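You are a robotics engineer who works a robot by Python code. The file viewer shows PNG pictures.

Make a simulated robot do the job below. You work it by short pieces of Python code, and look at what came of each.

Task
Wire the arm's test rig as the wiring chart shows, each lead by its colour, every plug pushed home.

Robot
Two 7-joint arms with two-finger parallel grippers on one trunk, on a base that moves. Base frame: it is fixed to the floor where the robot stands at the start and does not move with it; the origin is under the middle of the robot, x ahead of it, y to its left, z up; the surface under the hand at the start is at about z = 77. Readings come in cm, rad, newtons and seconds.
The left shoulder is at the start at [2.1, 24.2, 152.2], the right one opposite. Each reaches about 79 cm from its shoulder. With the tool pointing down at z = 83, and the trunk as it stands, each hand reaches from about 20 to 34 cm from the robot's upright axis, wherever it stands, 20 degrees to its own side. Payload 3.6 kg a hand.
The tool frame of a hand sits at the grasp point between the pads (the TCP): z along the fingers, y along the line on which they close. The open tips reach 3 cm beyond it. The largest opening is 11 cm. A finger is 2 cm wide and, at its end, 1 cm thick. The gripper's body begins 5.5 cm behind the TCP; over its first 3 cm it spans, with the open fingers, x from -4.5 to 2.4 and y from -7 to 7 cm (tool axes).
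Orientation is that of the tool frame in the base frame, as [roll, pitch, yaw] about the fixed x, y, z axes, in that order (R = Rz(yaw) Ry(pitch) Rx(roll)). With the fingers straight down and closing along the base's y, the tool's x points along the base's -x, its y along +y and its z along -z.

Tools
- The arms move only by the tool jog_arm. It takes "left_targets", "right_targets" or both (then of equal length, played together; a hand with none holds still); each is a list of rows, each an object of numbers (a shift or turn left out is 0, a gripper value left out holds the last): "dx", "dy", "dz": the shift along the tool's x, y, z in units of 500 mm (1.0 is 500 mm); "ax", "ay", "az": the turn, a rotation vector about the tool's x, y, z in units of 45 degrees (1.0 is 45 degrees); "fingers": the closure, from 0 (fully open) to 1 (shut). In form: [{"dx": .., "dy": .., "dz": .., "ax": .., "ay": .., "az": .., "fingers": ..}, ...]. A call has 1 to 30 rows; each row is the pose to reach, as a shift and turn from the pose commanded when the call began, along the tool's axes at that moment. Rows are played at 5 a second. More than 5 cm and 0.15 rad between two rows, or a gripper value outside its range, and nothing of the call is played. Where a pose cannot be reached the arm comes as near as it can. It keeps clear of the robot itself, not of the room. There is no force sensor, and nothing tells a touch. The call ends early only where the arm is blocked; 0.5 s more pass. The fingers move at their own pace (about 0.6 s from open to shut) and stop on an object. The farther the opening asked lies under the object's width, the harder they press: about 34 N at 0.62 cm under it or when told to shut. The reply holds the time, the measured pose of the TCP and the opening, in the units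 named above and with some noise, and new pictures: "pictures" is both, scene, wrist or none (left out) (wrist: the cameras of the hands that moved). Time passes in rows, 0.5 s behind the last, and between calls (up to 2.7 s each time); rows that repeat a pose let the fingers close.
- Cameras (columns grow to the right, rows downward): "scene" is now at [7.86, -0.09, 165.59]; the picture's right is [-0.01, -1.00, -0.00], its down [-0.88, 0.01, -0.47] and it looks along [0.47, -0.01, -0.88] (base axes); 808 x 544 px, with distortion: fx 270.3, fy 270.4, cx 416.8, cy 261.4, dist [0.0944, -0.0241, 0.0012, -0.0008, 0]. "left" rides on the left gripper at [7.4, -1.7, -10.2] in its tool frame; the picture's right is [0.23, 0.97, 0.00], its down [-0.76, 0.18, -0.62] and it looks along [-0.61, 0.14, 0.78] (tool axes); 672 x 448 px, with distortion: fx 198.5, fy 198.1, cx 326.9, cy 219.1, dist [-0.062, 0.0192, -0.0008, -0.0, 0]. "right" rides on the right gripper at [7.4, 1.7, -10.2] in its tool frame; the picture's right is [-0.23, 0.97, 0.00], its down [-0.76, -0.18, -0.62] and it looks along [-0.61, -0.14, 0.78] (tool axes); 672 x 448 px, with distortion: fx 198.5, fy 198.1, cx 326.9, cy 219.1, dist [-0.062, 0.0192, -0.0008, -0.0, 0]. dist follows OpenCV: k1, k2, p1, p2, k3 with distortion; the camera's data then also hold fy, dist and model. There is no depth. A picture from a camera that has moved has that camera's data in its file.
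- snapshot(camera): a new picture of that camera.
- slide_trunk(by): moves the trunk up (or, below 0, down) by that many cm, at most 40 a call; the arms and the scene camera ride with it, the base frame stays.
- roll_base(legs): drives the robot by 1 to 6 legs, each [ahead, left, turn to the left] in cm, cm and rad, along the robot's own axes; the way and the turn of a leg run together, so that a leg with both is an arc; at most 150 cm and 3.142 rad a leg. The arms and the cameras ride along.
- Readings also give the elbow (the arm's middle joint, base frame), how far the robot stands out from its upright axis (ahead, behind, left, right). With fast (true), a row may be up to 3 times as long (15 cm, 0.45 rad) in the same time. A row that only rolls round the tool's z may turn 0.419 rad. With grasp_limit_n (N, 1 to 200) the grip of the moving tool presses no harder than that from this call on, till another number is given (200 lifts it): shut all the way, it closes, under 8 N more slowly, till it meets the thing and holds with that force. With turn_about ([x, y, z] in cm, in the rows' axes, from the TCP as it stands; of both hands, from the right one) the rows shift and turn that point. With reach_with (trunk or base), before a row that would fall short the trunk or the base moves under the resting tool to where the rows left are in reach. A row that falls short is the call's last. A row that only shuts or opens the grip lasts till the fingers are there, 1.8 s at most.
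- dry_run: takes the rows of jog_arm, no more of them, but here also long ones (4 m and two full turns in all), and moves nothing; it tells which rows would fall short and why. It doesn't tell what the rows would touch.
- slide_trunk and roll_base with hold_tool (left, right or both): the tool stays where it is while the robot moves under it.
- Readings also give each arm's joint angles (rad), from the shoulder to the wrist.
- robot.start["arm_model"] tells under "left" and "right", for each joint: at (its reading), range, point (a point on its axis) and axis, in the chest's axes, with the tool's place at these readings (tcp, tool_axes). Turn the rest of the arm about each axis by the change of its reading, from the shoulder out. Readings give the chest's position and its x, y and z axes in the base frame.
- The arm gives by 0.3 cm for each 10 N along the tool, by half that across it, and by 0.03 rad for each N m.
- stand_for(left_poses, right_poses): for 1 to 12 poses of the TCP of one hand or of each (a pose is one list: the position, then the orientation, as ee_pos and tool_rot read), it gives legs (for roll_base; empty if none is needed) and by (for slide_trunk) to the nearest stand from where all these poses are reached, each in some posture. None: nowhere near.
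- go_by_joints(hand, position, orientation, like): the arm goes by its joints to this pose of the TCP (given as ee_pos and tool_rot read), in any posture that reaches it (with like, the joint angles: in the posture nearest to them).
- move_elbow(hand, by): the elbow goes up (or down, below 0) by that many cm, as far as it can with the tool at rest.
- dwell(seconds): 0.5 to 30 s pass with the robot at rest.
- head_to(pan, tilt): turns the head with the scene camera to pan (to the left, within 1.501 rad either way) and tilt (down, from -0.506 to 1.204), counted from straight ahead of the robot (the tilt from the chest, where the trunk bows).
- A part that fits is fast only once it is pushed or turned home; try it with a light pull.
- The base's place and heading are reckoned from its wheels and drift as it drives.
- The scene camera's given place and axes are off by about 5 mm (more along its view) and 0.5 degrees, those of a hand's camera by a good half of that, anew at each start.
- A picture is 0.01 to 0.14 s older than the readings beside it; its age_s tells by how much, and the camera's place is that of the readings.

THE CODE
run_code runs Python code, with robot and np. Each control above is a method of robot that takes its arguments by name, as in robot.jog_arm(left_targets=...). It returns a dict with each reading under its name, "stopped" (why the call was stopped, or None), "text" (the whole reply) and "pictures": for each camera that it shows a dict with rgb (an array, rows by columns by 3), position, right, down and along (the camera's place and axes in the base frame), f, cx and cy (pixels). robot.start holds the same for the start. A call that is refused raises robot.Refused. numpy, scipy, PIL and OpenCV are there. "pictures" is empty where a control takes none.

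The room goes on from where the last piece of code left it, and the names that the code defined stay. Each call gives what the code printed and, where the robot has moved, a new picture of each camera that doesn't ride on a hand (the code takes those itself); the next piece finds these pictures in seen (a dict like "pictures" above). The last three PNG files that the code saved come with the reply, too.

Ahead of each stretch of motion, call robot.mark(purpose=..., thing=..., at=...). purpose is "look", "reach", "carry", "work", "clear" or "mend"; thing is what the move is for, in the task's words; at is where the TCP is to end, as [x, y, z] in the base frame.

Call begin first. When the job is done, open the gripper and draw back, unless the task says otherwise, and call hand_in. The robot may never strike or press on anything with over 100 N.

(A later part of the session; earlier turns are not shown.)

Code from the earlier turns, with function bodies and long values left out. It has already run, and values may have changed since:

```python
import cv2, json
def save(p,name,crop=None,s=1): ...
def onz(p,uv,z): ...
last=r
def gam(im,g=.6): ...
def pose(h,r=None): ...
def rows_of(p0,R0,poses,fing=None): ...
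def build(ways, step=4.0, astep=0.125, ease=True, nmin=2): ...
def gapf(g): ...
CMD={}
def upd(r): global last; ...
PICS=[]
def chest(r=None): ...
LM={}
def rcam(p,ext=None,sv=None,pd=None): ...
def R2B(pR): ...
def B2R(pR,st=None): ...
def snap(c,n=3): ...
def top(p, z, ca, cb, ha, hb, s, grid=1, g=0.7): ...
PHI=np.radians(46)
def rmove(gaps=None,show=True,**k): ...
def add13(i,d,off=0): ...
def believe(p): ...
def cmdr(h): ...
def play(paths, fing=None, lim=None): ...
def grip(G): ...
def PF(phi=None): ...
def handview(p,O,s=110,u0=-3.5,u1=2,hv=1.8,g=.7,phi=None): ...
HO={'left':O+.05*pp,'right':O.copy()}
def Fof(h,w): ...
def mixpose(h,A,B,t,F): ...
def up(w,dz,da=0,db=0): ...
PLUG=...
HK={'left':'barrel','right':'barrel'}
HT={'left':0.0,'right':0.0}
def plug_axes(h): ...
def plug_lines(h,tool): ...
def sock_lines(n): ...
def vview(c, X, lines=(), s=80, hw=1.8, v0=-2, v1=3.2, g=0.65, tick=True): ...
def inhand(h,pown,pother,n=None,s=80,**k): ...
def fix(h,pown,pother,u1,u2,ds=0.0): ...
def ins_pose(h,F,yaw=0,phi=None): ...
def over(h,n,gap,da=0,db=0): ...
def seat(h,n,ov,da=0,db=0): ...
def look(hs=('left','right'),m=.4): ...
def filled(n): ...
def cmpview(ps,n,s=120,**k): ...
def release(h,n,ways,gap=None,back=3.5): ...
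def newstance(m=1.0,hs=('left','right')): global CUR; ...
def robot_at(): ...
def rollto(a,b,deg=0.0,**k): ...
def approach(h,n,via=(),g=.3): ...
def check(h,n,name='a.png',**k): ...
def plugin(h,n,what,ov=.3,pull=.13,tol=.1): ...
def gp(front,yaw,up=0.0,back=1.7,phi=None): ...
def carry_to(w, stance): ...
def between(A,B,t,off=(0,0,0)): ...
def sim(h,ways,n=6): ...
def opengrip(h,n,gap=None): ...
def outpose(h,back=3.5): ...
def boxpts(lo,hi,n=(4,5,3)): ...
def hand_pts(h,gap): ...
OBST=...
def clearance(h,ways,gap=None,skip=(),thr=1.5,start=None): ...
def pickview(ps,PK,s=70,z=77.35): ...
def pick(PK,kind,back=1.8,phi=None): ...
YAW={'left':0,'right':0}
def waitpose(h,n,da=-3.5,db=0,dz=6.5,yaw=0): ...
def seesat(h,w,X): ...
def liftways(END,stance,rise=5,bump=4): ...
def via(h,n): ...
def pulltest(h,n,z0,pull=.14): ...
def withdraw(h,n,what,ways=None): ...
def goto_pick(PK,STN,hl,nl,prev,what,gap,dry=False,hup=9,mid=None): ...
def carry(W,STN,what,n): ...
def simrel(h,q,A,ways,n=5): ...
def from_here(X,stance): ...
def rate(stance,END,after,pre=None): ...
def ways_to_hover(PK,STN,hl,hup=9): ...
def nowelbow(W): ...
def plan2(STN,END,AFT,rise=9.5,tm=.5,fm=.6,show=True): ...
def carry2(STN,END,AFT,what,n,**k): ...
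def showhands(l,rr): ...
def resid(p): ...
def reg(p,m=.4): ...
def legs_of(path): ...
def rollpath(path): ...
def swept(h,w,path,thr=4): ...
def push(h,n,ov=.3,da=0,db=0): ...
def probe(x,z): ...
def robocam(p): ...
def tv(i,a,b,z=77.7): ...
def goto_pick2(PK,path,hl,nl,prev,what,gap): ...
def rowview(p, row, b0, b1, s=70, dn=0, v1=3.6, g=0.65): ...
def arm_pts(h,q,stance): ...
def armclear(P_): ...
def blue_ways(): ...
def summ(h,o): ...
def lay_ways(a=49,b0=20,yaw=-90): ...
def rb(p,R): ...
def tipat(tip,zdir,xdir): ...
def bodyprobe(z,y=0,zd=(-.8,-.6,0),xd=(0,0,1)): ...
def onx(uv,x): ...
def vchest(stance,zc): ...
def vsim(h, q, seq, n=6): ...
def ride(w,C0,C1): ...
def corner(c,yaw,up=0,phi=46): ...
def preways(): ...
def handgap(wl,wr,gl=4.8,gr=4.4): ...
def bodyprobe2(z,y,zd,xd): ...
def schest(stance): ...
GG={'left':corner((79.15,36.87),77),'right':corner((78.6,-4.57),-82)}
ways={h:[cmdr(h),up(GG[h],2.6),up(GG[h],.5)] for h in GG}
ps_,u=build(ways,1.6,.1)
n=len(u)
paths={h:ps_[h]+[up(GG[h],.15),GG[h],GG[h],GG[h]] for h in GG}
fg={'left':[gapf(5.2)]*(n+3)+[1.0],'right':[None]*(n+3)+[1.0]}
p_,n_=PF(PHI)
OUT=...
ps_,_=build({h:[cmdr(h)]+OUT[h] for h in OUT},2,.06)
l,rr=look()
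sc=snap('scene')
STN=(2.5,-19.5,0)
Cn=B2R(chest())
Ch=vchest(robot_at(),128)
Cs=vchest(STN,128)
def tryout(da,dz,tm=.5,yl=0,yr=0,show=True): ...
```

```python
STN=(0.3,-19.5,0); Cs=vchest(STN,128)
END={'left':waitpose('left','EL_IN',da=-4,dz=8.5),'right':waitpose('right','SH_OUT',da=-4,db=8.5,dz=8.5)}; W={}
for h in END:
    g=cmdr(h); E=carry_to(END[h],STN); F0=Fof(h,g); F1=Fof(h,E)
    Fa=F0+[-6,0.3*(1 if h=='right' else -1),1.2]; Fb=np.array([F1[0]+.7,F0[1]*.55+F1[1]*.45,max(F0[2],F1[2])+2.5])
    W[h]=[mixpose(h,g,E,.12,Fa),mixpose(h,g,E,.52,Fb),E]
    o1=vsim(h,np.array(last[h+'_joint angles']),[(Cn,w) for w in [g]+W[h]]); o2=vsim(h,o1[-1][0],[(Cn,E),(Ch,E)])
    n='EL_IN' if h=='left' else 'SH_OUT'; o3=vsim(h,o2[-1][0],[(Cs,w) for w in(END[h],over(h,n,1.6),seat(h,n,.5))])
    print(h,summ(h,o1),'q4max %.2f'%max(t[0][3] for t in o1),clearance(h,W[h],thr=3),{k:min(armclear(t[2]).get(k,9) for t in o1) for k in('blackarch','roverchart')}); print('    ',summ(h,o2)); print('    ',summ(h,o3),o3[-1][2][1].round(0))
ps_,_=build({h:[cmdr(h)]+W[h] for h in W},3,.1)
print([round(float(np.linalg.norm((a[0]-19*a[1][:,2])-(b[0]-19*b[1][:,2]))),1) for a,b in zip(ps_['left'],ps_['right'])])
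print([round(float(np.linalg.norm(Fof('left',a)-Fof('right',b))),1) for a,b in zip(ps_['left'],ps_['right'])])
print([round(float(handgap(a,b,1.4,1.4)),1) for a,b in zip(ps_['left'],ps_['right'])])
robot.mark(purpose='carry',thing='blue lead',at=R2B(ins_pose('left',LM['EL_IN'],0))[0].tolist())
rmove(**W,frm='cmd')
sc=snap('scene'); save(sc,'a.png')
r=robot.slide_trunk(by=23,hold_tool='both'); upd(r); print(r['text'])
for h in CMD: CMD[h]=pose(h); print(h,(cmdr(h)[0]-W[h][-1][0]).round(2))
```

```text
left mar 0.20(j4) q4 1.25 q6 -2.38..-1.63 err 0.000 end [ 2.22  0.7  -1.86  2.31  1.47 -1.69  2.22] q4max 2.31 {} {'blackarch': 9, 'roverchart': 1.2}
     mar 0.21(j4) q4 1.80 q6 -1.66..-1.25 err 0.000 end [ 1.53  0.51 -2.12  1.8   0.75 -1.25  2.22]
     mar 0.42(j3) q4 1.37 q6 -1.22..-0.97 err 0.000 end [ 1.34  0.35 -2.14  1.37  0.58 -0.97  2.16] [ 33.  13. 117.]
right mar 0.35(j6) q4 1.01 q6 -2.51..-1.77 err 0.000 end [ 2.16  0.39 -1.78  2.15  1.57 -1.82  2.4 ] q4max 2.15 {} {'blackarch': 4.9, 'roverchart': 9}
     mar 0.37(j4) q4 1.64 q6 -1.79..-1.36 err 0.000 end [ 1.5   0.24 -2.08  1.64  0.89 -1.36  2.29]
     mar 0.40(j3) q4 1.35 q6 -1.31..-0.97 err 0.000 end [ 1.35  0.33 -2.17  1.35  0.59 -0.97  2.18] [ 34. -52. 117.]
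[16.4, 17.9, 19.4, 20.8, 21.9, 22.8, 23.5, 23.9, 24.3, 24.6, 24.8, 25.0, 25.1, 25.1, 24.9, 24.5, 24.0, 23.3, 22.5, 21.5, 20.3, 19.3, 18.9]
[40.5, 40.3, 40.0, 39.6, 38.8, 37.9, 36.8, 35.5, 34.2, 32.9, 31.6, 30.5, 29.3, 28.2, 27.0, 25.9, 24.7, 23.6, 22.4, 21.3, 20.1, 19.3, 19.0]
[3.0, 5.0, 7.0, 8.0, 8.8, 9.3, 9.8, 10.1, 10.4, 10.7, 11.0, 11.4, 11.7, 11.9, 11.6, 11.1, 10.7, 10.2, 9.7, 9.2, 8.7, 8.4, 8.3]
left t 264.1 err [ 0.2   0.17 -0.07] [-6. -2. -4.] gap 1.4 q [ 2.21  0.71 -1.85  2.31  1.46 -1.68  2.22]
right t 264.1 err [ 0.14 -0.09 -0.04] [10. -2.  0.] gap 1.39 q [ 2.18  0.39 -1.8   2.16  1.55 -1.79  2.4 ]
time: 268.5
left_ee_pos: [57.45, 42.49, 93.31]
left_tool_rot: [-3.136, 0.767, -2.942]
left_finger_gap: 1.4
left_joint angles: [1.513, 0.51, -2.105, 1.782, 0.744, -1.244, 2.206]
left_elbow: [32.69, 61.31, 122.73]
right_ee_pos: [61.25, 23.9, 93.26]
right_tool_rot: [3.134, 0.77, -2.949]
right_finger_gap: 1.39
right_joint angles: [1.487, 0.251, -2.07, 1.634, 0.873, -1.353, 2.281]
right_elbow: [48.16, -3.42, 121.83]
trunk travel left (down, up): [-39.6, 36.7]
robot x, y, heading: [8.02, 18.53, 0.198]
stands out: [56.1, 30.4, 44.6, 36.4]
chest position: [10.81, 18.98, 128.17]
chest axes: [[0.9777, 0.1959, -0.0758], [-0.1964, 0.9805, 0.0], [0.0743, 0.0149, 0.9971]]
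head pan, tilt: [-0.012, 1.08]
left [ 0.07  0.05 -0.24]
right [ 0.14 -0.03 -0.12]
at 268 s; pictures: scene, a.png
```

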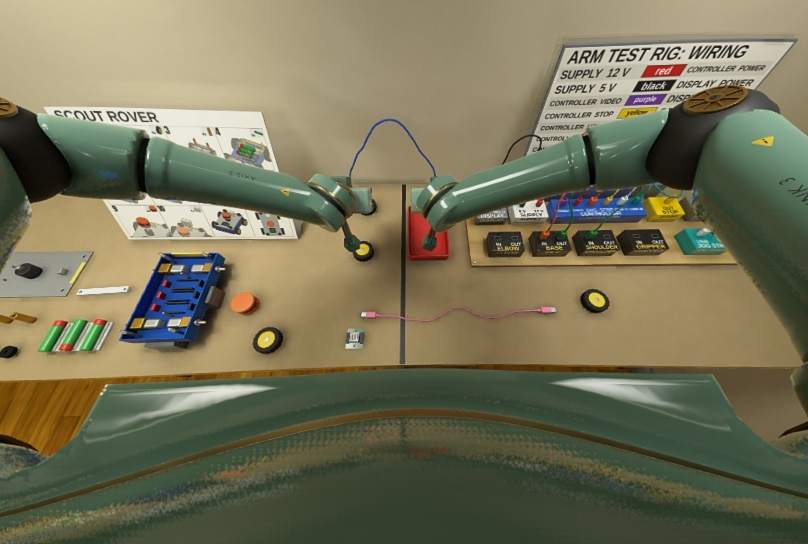

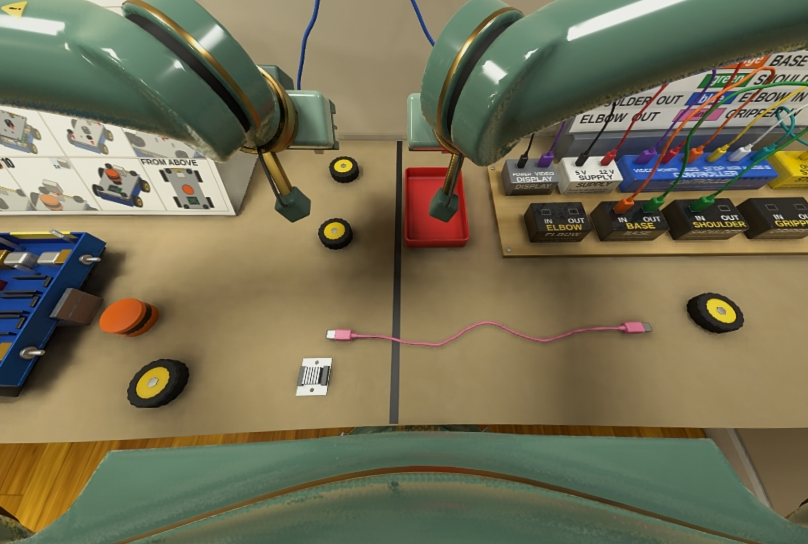

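```python
path=[(0.5,4,0),STN]
print(swept('left',cmdr('left'),path,4),swept('right',cmdr('right'),path,4))
robot.mark(purpose='carry',thing='blue lead',at=R2B(ins_pose('left',LM['EL_IN'],0))[0].tolist())
rollpath(path); l,rr=newstance(m=1.3); showhands(l,rr)
for h in('left','right'): print(h,Fof(h,cmdr(h)).round(2))
```

```text
{} {'fing:BA_INcable': 3.28, 'fing:BA_OUTcable': 3.31, 'fing:SH_INcable': 3.86}
roll t 271.7 None [  0.25 -19.45  -0.43]
153 left n 16 rms 0.12 PD [ 0.07 -0.05 -0.17]
154 right n 26 rms 0.10 PD [ 0.05  0.09 -0.02]
stance 18 [-0.36   1.692  0.042] robot [ -0.16 -19.86   0.02]
left [55.65 -5.62 90.11]
right [ 55.71 -24.73  90.11]
at 272 s; pictures: scene, a.png
```

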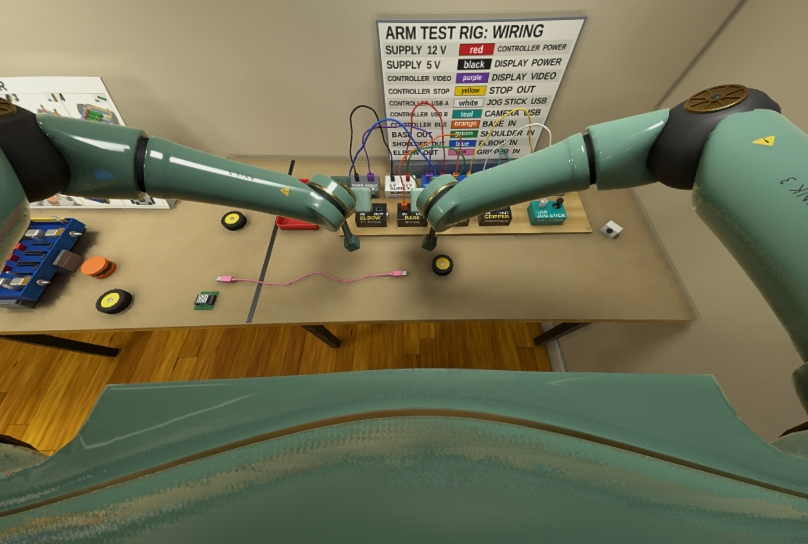

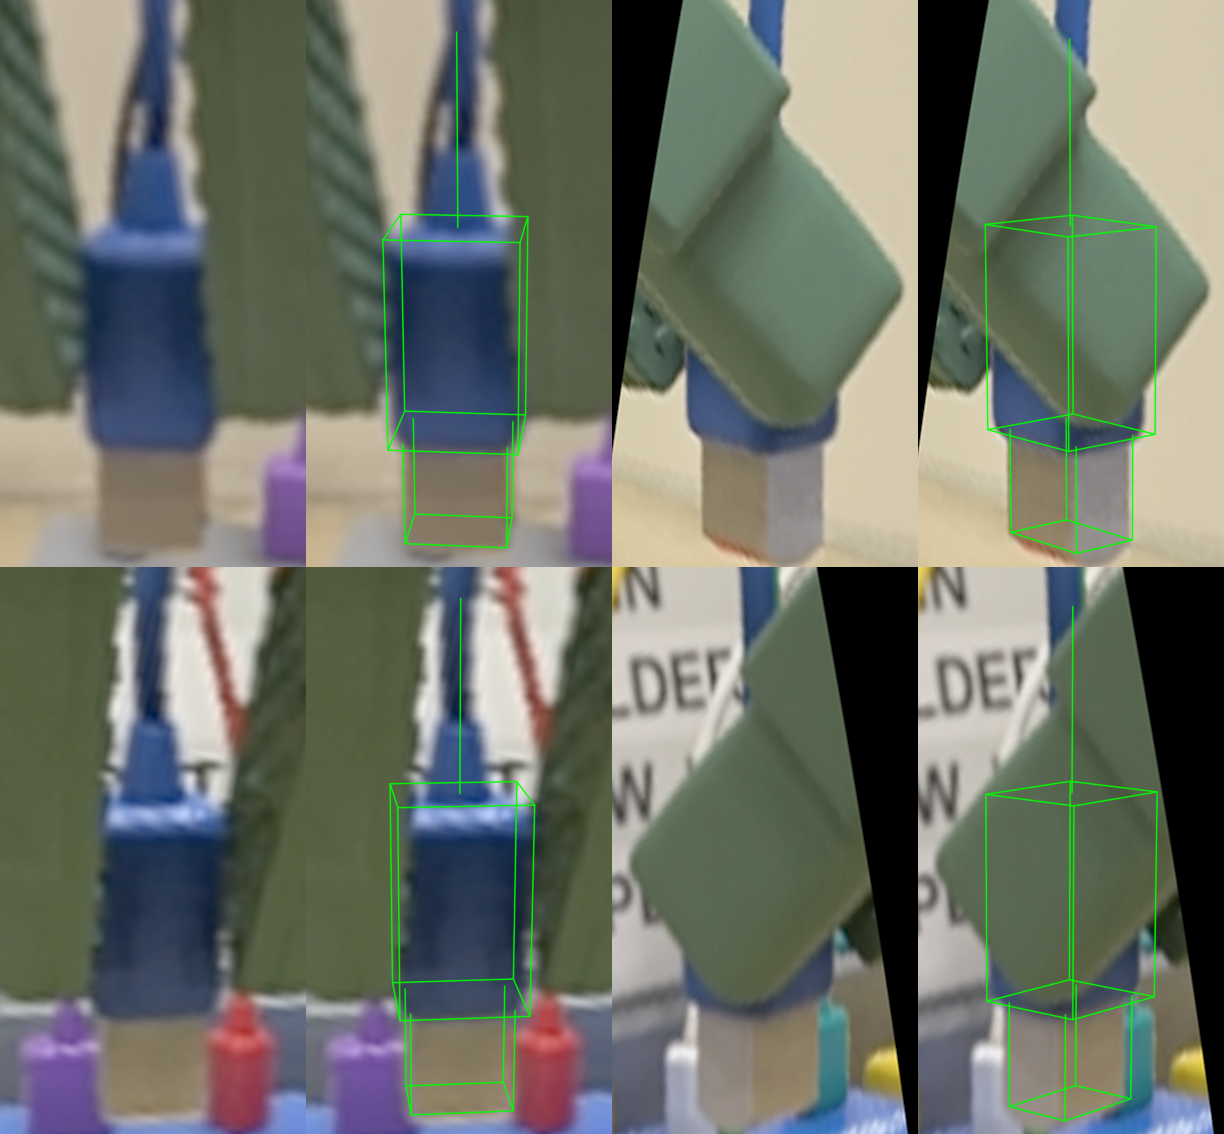

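```python
fix('left',l,rr,0.0,-0.035,0.02); fix('right',rr,l,-0.01,-0.067,0.02)
print(clearance('left',via('left','EL_IN')+[over('left','EL_IN',1.6),seat('left','EL_IN',0)],thr=2))
robot.mark(purpose='carry',thing='blue lead',at=R2B(seat('left','EL_IN',0))[0].tolist())
approach('left','EL_IN',via('left','EL_IN'),g=.35); po,pt=check('left','EL_IN',v0=-2.6,v1=.6)
```

```text
left dy -0.005 dn 0.051 y 0.035 n over corner 0.476 s 1.95
right dy 0.001 dn -0.088 y -0.039 n over corner 0.337 s 1.78
{'fing:front': 0.54}
left t 273.4 err [-0.11 -0.13 -0.02] [2. 1. 0.] gap 1.4 q [ 1.37  0.38 -2.11  1.41  0.63 -1.01  2.12]
155 left n 8 rms 0.15 seen-cmd [ 0.01 -0.12  0.02] [ 2.  0. -0.] PD [0.12 0.02 0.05]
156 right n 25 rms 0.11 seen-cmd [ 0.02 -0.07  0.01] [ 1.  2. -1.] PD [ 0.05  0.03 -0.  ]
tip-socket [ 0.011 -0.107  0.374]
at 273 s; pictures: scene, a.png
```

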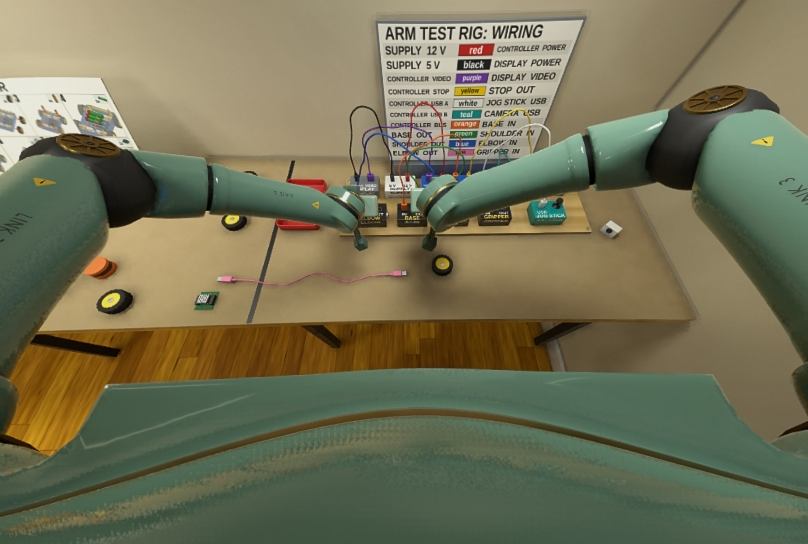

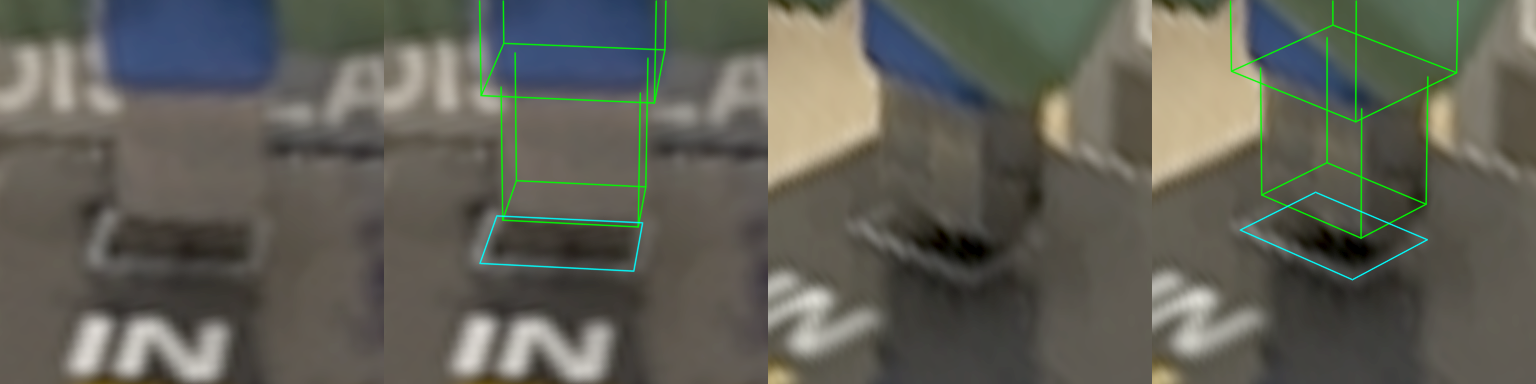

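```python
ok=plugin('left','EL_IN','blue lead',ov=.55,pull=.18); print(ok)
```

```text
left t 275.2 read-cmd [-0.4  -0.12  0.68] [ 3. -7. -1.] gap 1.4
157 left n 7 rms 0.15 seen-cmd [-0.25 -0.03  0.61] [ 3. -7. -0.] PD [ 0.15  0.09 -0.07]
PUSH F-socket [-0.04  -0.024  0.075]
left t 275.8 read-cmd [-0.18 -0.11 -0.08] [ 1.  3. -6.] gap 1.4
158 left n 7 rms 0.12 seen-cmd [ 0.01 -0.02 -0.16] [ 1.  3. -6.] PD [ 0.19  0.09 -0.08]
PULL F-socket [ 0.    -0.032  0.057] rise -0.018
True
at 276 s; pictures: scene, a.png
```

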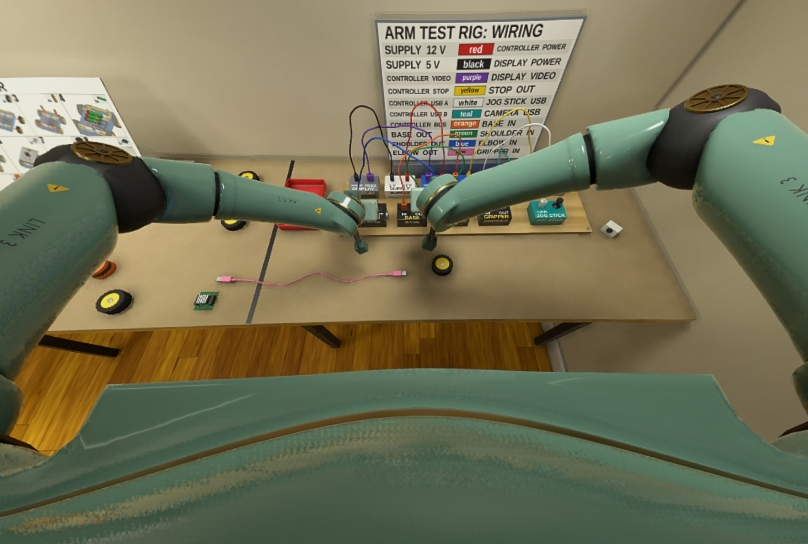

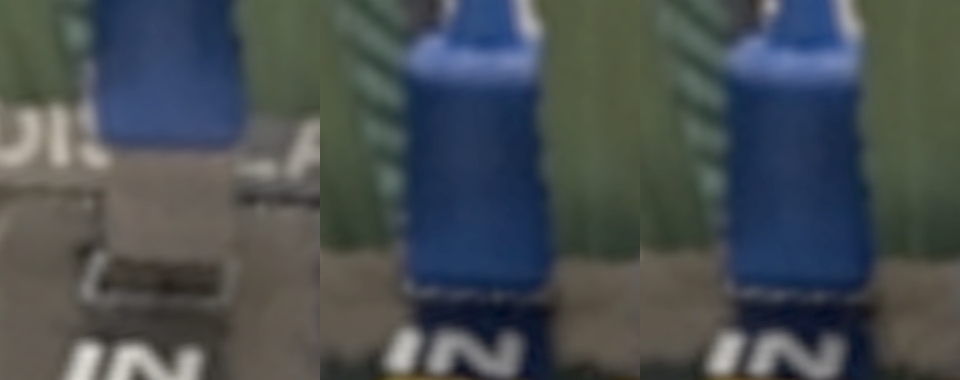

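```python
def handover(h1,n1,h2,n2,what,db,dry=False,da=-4.8,yaw=0):
    # h1 lets go at n1 and goes to watch n2, while h2 comes over n2
    sv=CMD[h1]; CMD[h1]=R2B(seat(h1,n1,-.03)); wt=waitpose(h1,n2,da=da,db=db,dz=6.5,yaw=yaw); o=outpose(h1); m=between(o,wt,.3,(-1.3,0,.6))
    g=cmdr(h2); w2=waitpose(h2,n2,da=-3.2,dz=6.2)
    W={h1:[o,m,wt,wt,wt],h2:[between(g,w2,.35),w2,via(h2,n2)[0],over(h2,n2,1.6),over(h2,n2,.35)]}
    print(clearance(h1,W[h1],gap=2.2,skip=[n1],thr=2.5),clearance(h2,W[h2],thr=2.0))
    ps_,_=build({h:[cmdr(h)]+W[h] for h in W},2.5,.1); print([round(float(handgap(a,b,2.2,2.2)),1) for a,b in zip(ps_['left'],ps_['right'])])
    CMD[h1]=sv
    if dry: rmove(**W,frm='cmd',dry=True,step=2.5); return
    robot.mark(purpose='clear',thing=what,at=R2B(wt)[0].tolist()); opengrip(h1,n1)
    robot.mark(purpose='carry',thing=what,at=R2B(seat(h2,n2,0))[0].tolist()); rmove(**W,frm='cmd',step=2.5)
believe(pt)
handover('left','EL_IN','right','SH_OUT','blue lead',db=18.5,dry=True)
```

```text
{'fing:front': 1.26} {'fing:front': 1.92, 'fing:SH_IN': 1.77}
[9.4, 11.2, 13.0, 14.3, 13.4, 11.3, 9.1, 7.8, 7.9, 8.0]
left q [ 1.41  0.26 -2.03  1.61  0.83 -1.37  2.26] margin 0.44 q6max -1.00 err 0.000 elbow b 10..15 z>118
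right q [ 1.39  0.36 -2.16  1.41  0.63 -1.    2.16] margin 0.41 q6max -1.00 err 0.000 elbow b -55..-50 z>119
DRY 10 every row is in reach
at 276 s; pictures: scene
```

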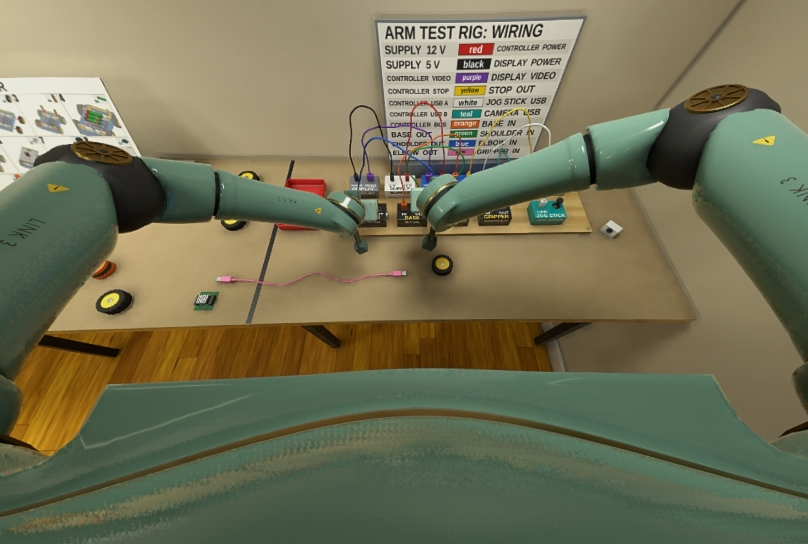

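```python
handover('left','EL_IN','right','SH_OUT','blue lead',db=18.5)
po,pt=check('right','SH_OUT',v0=-2.6,v1=.6)
```

```text
{'fing:front': 1.26} {'fing:front': 1.92, 'fing:SH_IN': 1.77}
[9.4, 11.2, 13.0, 14.3, 13.4, 11.3, 9.1, 7.8, 7.9, 8.0]
left t 277.5 read-cmd [0.04 0.03 0.05] [-0. -4. -4.] gap 2.18
left t 279.9 err [-0.1  -0.22 -0.01] [ 0. -4. -4.] gap 2.18 q [ 1.4   0.26 -2.02  1.62  0.82 -1.38  2.26]
right t 279.9 err [-0.   -0.13  0.08] [-3. -2. -0.] gap 1.39 q [ 1.39  0.36 -2.15  1.42  0.63 -1.01  2.16]
159 left n 15 rms 0.09 seen-cmd [ 0.   -0.14 -0.02] [-0. -5. -4.] PD [ 0.1   0.08 -0.01]
160 right n 13 rms 0.21 seen-cmd [ 0.06 -0.09  0.02] [-3. -1. -3.] PD [ 0.07  0.04 -0.06]
tip-socket [ 0.07  -0.115  0.374]
at 280 s; pictures: scene, a.png
```

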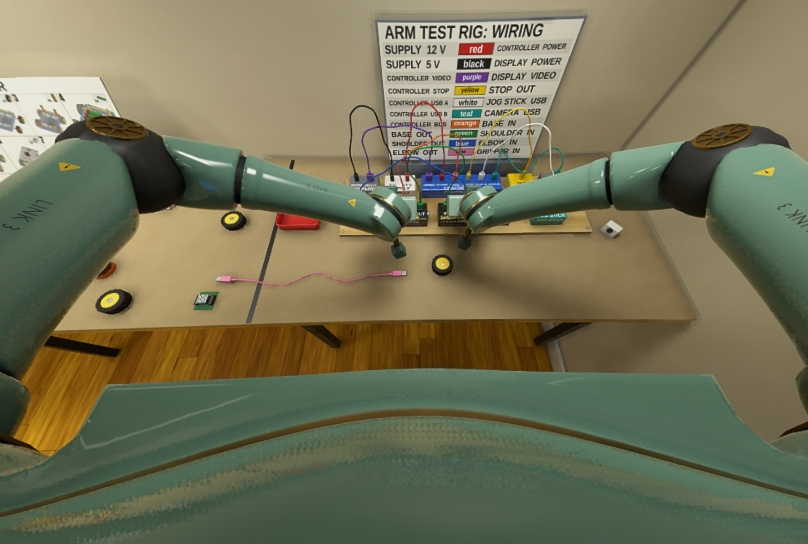

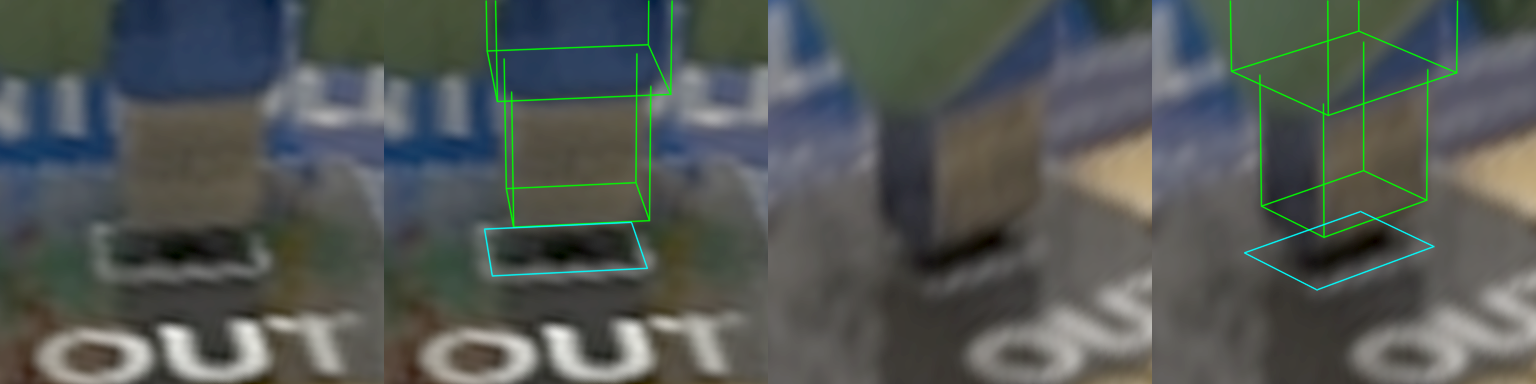

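```python
ok=plugin('right','SH_OUT','blue lead',ov=.55,pull=.18); print(ok)
l,=look(['left']); save(rowview(l,'F',-3,-24,s=70),'b.png')
```

```text
right t 281.8 read-cmd [-0.35  0.09  0.66] [ -0. -10.   4.] gap 1.39
161 right n 9 rms 0.17 seen-cmd [-0.24  0.01  0.66] [  0. -10.   2.] PD [ 0.12 -0.08  0.  ]
PUSH F-socket [-0.024  0.021  0.134]
False
162 left n 15 rms 0.09 seen-cmd [-0.18 -0.1   0.02] [-1. -9. -5.] PD [-0.03 -0.    0.01]
at 282 s; pictures: scene, a.png, b.png
```

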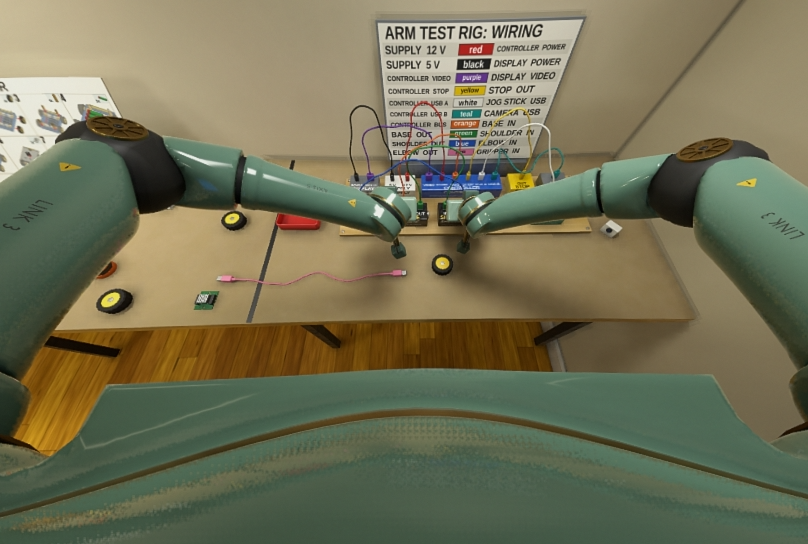

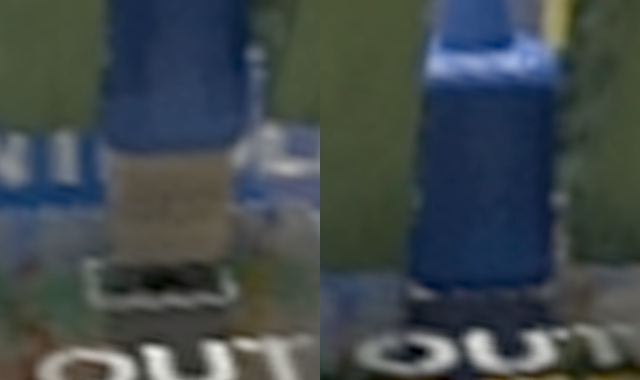

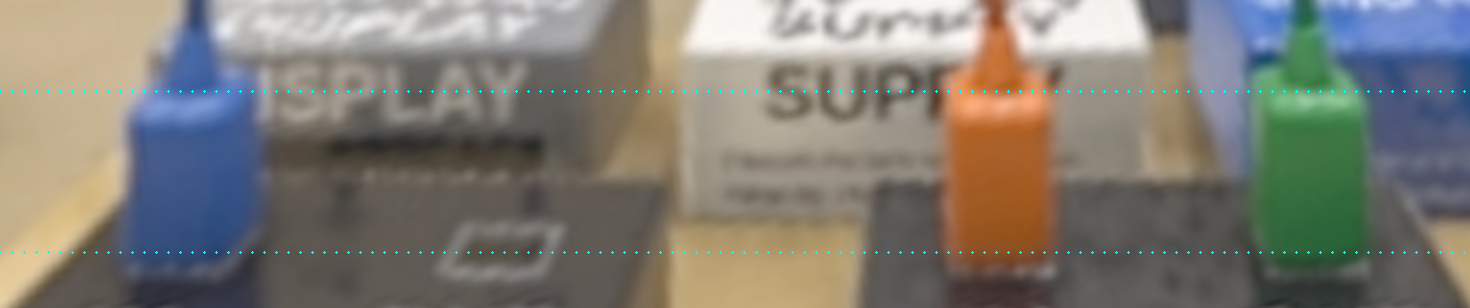

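```python
ps=[]
for h in('left','right'):
    p=snap(h,8); reg(p,.4); ps.append(p)
l,rr=ps
save(np.vstack([rowview(rr,'F',-27,-35.5,s=150,dn=.62,v1=3.0),rowview(l,'F',-27,-35.5,s=150,dn=.62,v1=3.0)]),'a.png')
print(Fof('right',rcam(rr)['tool'])-LM['SH_OUT'])
```

```text
[-0.024  0.021  0.134]
at 282 s; pictures: a.png
```

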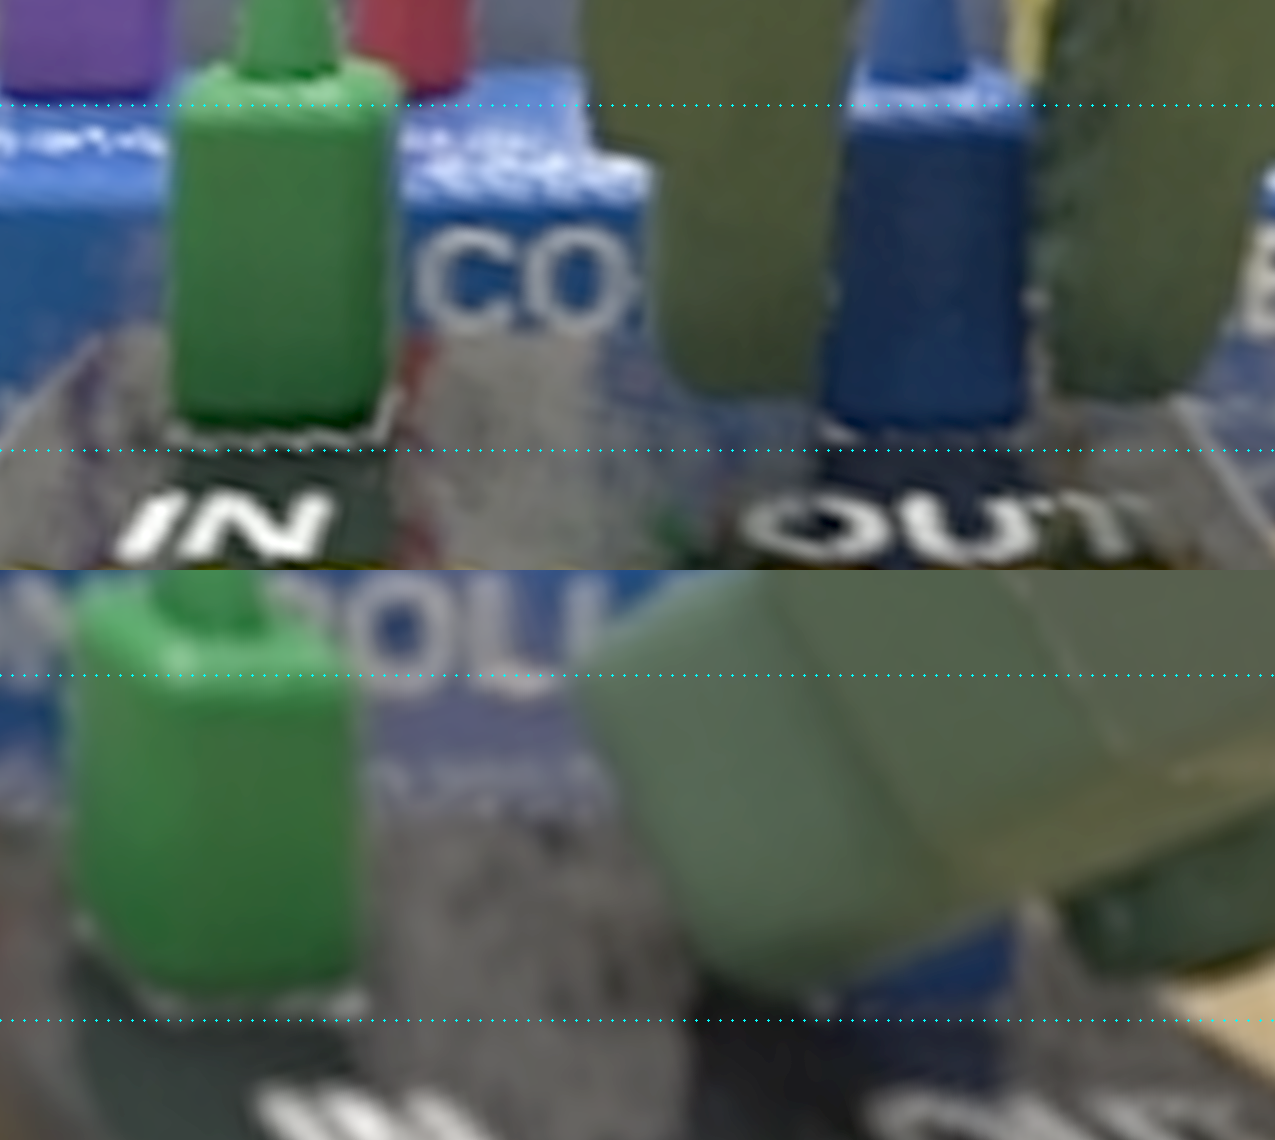

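```python
robot.mark(purpose='work',thing='blue lead',at=R2B(seat('right','SH_OUT',0))[0].tolist())
play({'right':[seat('right','SH_OUT',-.1),seat('right','SH_OUT',-.3)]})
p2_,=look(['right']); d2=Fof('right',rcam(p2_)['tool'])-LM['SH_OUT']; print(d2)
save(np.vstack([rowview(rr,'F',-27,-35.5,s=150,dn=.62,v1=3.0),rowview(p2_,'F',-27,-35.5,s=150,dn=.62,v1=3.0)]),'a.png')
```

```text
right t 282.5 read-cmd [-0.13  0.09 -0.16] [ 3. -0.  5.] gap 1.39
165 right n 9 rms 0.14 seen-cmd [-0.02  0.   -0.16] [ 3. -0.  4.] PD [ 0.12 -0.09 -0.  ]
[-0.017  0.019  0.136]
at 282 s; pictures: scene, a.png
```

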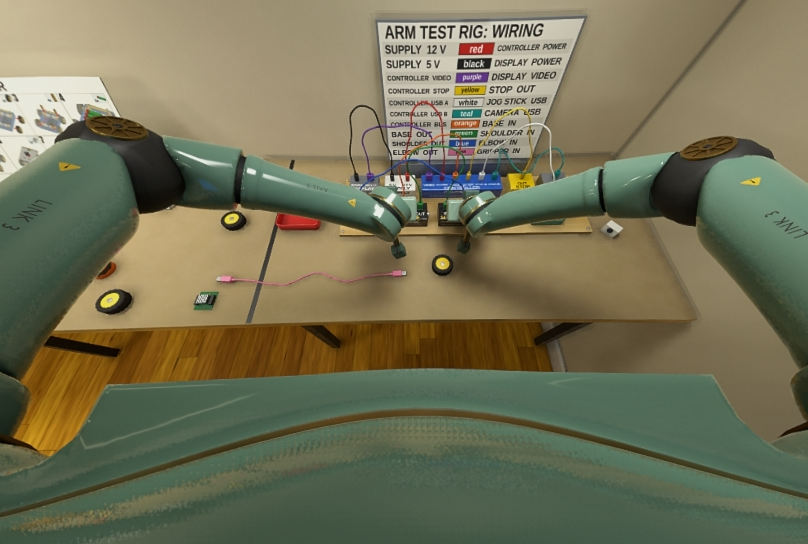

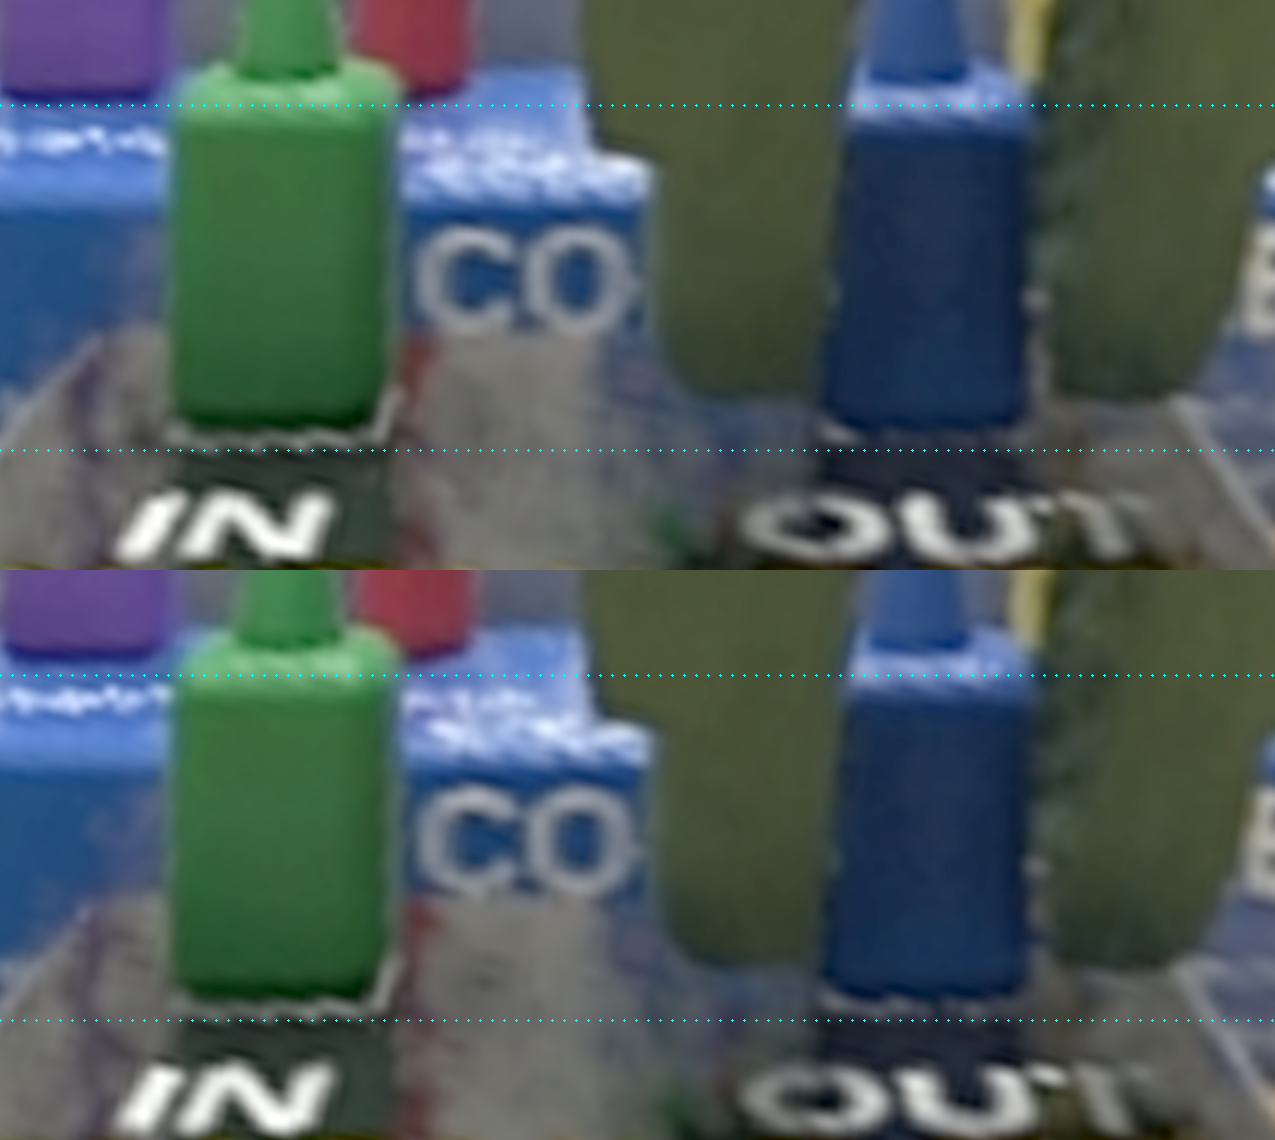

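```python
byid=lambda i:[p for p in PICS if p['id']==i][0]
save(np.hstack([top(byid(143),77.4,39,28,6,6,50),top(byid(144),77.4,41.5,-15,6,6,50)]),'a.png')
print(rcam(byid(143))['position'],rcam(byid(144))['position'],rcam(byid(149))['position'])
save(np.hstack([top(byid(149),77.4,39,28,6,6,50),top(byid(2),77.4,39,28,6,6,50)]),'b.png')
```

```text
[ 49.015  36.496 104.326] [ 50.867   2.488 104.819] [ 74.702  39.123 106.254]
at 282 s; pictures: a.png, b.png
```

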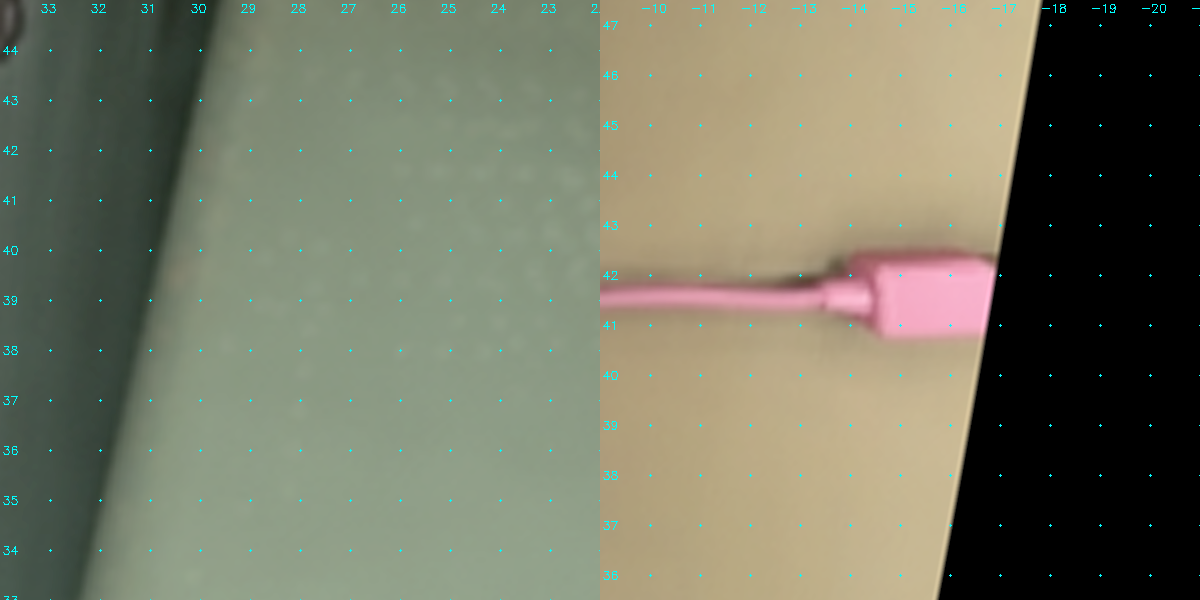

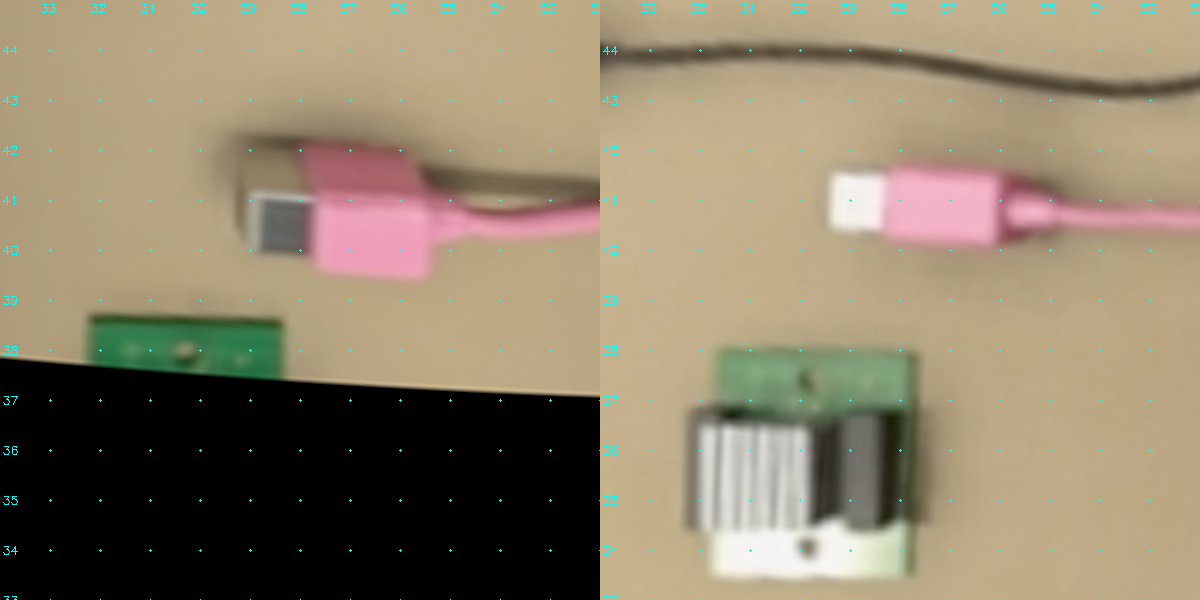

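```python
believe(p2_); believe(l)
PK={'left':((40.95,27.9),88),'right':((41.8,-16.4),-88)}; STN=(3,5.8,0)
sv=CMD['right']; CMD['right']=R2B(seat('right','SH_OUT',-.03)); W=ways_to_hover(PK,STN,'right'); CMD['right']=sv
rmove(**W,frm='cmd',dry=True)
Cn=B2R(chest())
for h in W:
    o1=vsim(h,np.array(last[h+'_joint angles']),[(Cn,w) for w in [cmdr(h)]+W[h]+[carry_to(gp(*PK[h]),STN)]]); print(h,summ(h,o1))
```

```text
left q [ 1.58  0.06 -2.41  1.61  2.04 -1.86  0.62] margin 0.15 q6max -1.32 err 0.000 elbow b 5..11 z>120
right q [ 1.65 -0.01 -2.53  1.59  2.07 -1.7   0.53] margin 0.04 q6max -1.00 err 0.000 elbow b -54..-42 z>118
DRY 22 every row is in reach
left mar 0.13(j3) q4 1.29 q6 -1.86..-1.32 err 0.000 end [ 1.32  0.01 -2.43  1.29  1.88 -1.78  0.5 ]
right mar 0.03(j3) q4 1.27 q6 -1.70..-1.00 err 0.000 end [ 1.36 -0.04 -2.53  1.27  1.93 -1.67  0.44]
at 282 s; pictures: scene
```

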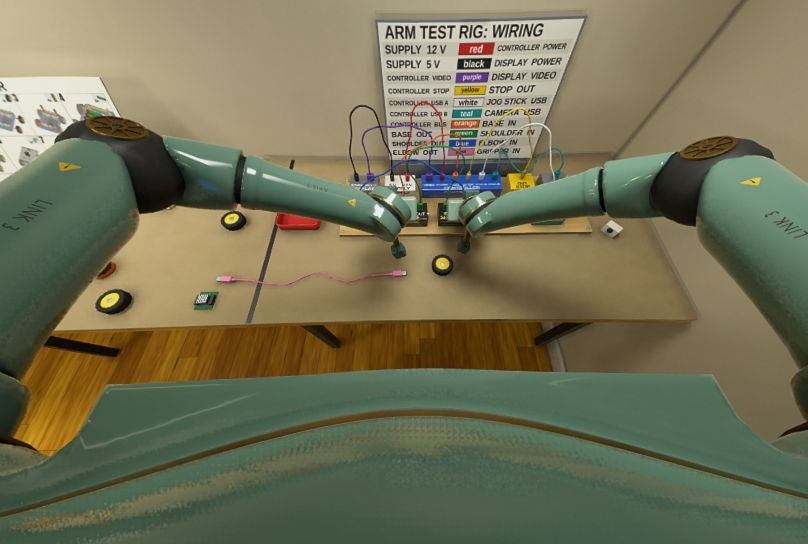

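```python
ps=goto_pick2(PK,[STN],'right','SH_OUT','blue lead','pink lead',2.6)
print(last['left_joint angles'],last['right_joint angles'])
l,rr=ps; print(rcam(l)['position'],rcam(rr)['position'])
save(np.hstack([gam(l['rgb'],.7),gam(rr['rgb'],.7)]),'b.png')
```

```text
[{}, {'fing:front': 1.13}, {}, {}]
right t 283.7 read-cmd [-0.07  0.01  0.19] [1. 3. 4.] gap 2.15
left t 288.6 err [0.02 0.02 0.03] [ 2. 11.  5.] gap 2.49 q [ 1.48  0.16 -2.27  1.61  2.03 -2.06  0.69]
right t 288.6 err [-0.14 -0.17  0.12] [ 1. -4.  2.] gap 2.62 q [ 1.49  0.16 -2.28  1.6   2.01 -2.04  0.66]
roll t 290.9 None [2.92 6.   0.19]
few landmarks 166 0
166 left n 0 rms 0.00 PD [0. 0. 0.]
167 right n 20 rms 0.12 PD [0.01 0.07 0.01]
stance 19 [-0.055  1.819  0.044] robot [3.15 6.02 0.31]
[1.484, 0.157, -2.265, 1.609, 2.026, -2.061, 0.689] [1.496, 0.159, -2.276, 1.595, 2.012, -2.037, 0.654]
[ 39.353  22.82  101.244] [ 40.142 -11.041 101.423]
at 291 s; pictures: scene, a.png, b.png
```

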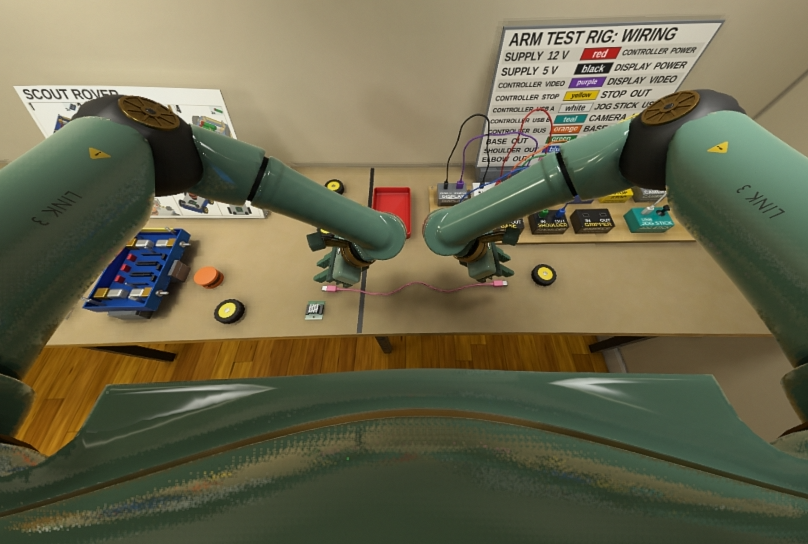

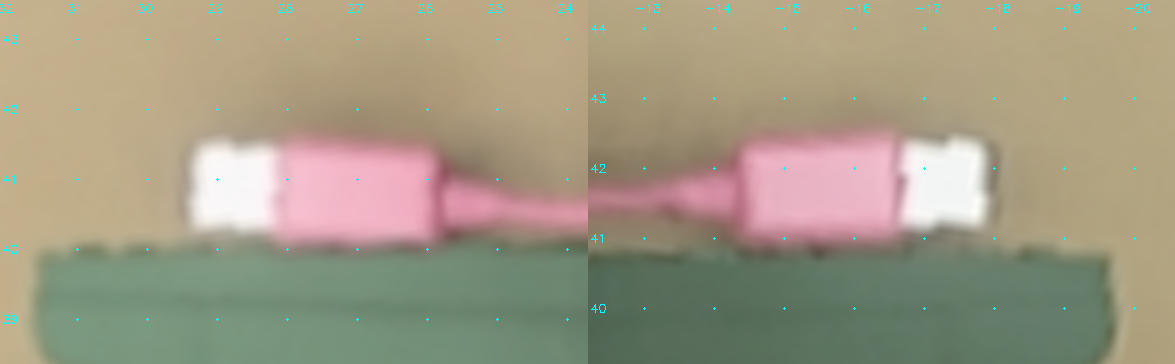

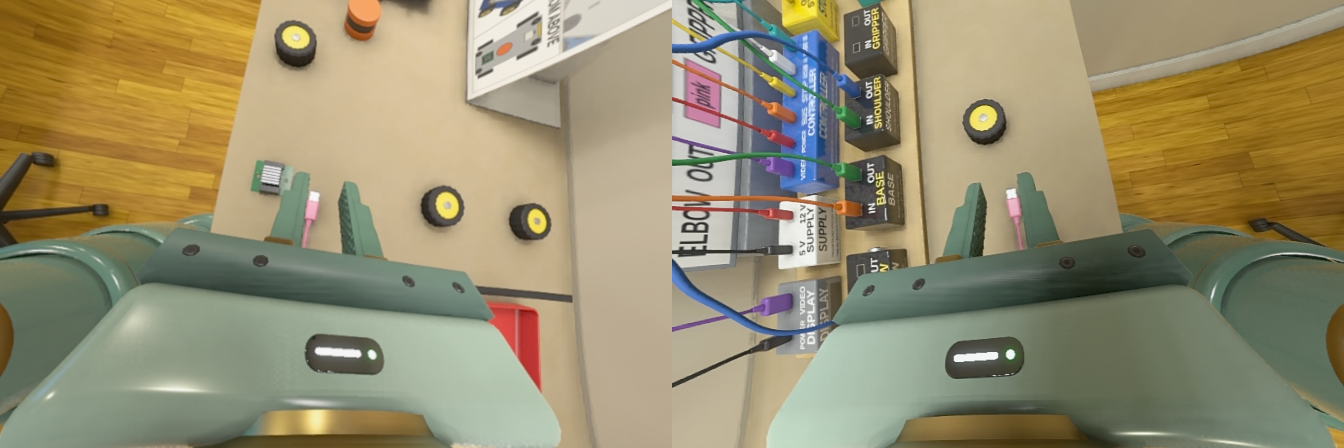

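```python
PK={'left':((40.84,27.94),87),'right':((41.74,-16.42),-87.4)}
robot.mark(purpose='reach',thing='pink lead',at=R2B(gp(*PK['left']))[0].tolist())
l,rr=pick(PK,'bus',back=1.85)
```

```text
left {'fing:pcb': 0.55} q [ 1.24  0.09 -2.26  1.32  1.81 -1.96  0.56] margin 0.30 q6max -1.96 err 0.000 elbow b 31..33 z>114
right {} q [ 1.25  0.1  -2.27  1.3   1.8  -1.93  0.52] margin 0.29 q6max -1.93 err 0.000 elbow b -21..-19 z>114
left t 293.6 read-cmd [ 0.06 -0.    0.12] [ 5. -2.  1.] gap 1.38
right t 293.6 read-cmd [ 0.03 -0.01  0.04] [-1.  0. -3.] gap 1.37
few landmarks 168 0
168 left n 0 rms 0.00 seen-cmd [ 0.06 -0.    0.12] [ 5. -2.  1.] PD [0. 0. 0.]
169 right n 7 rms 0.13 seen-cmd [ 0.15 -0.02  0.06] [-3.  1. -2.] PD [ 0.12 -0.01  0.02]
at 294 s; pictures: scene, a.png
```

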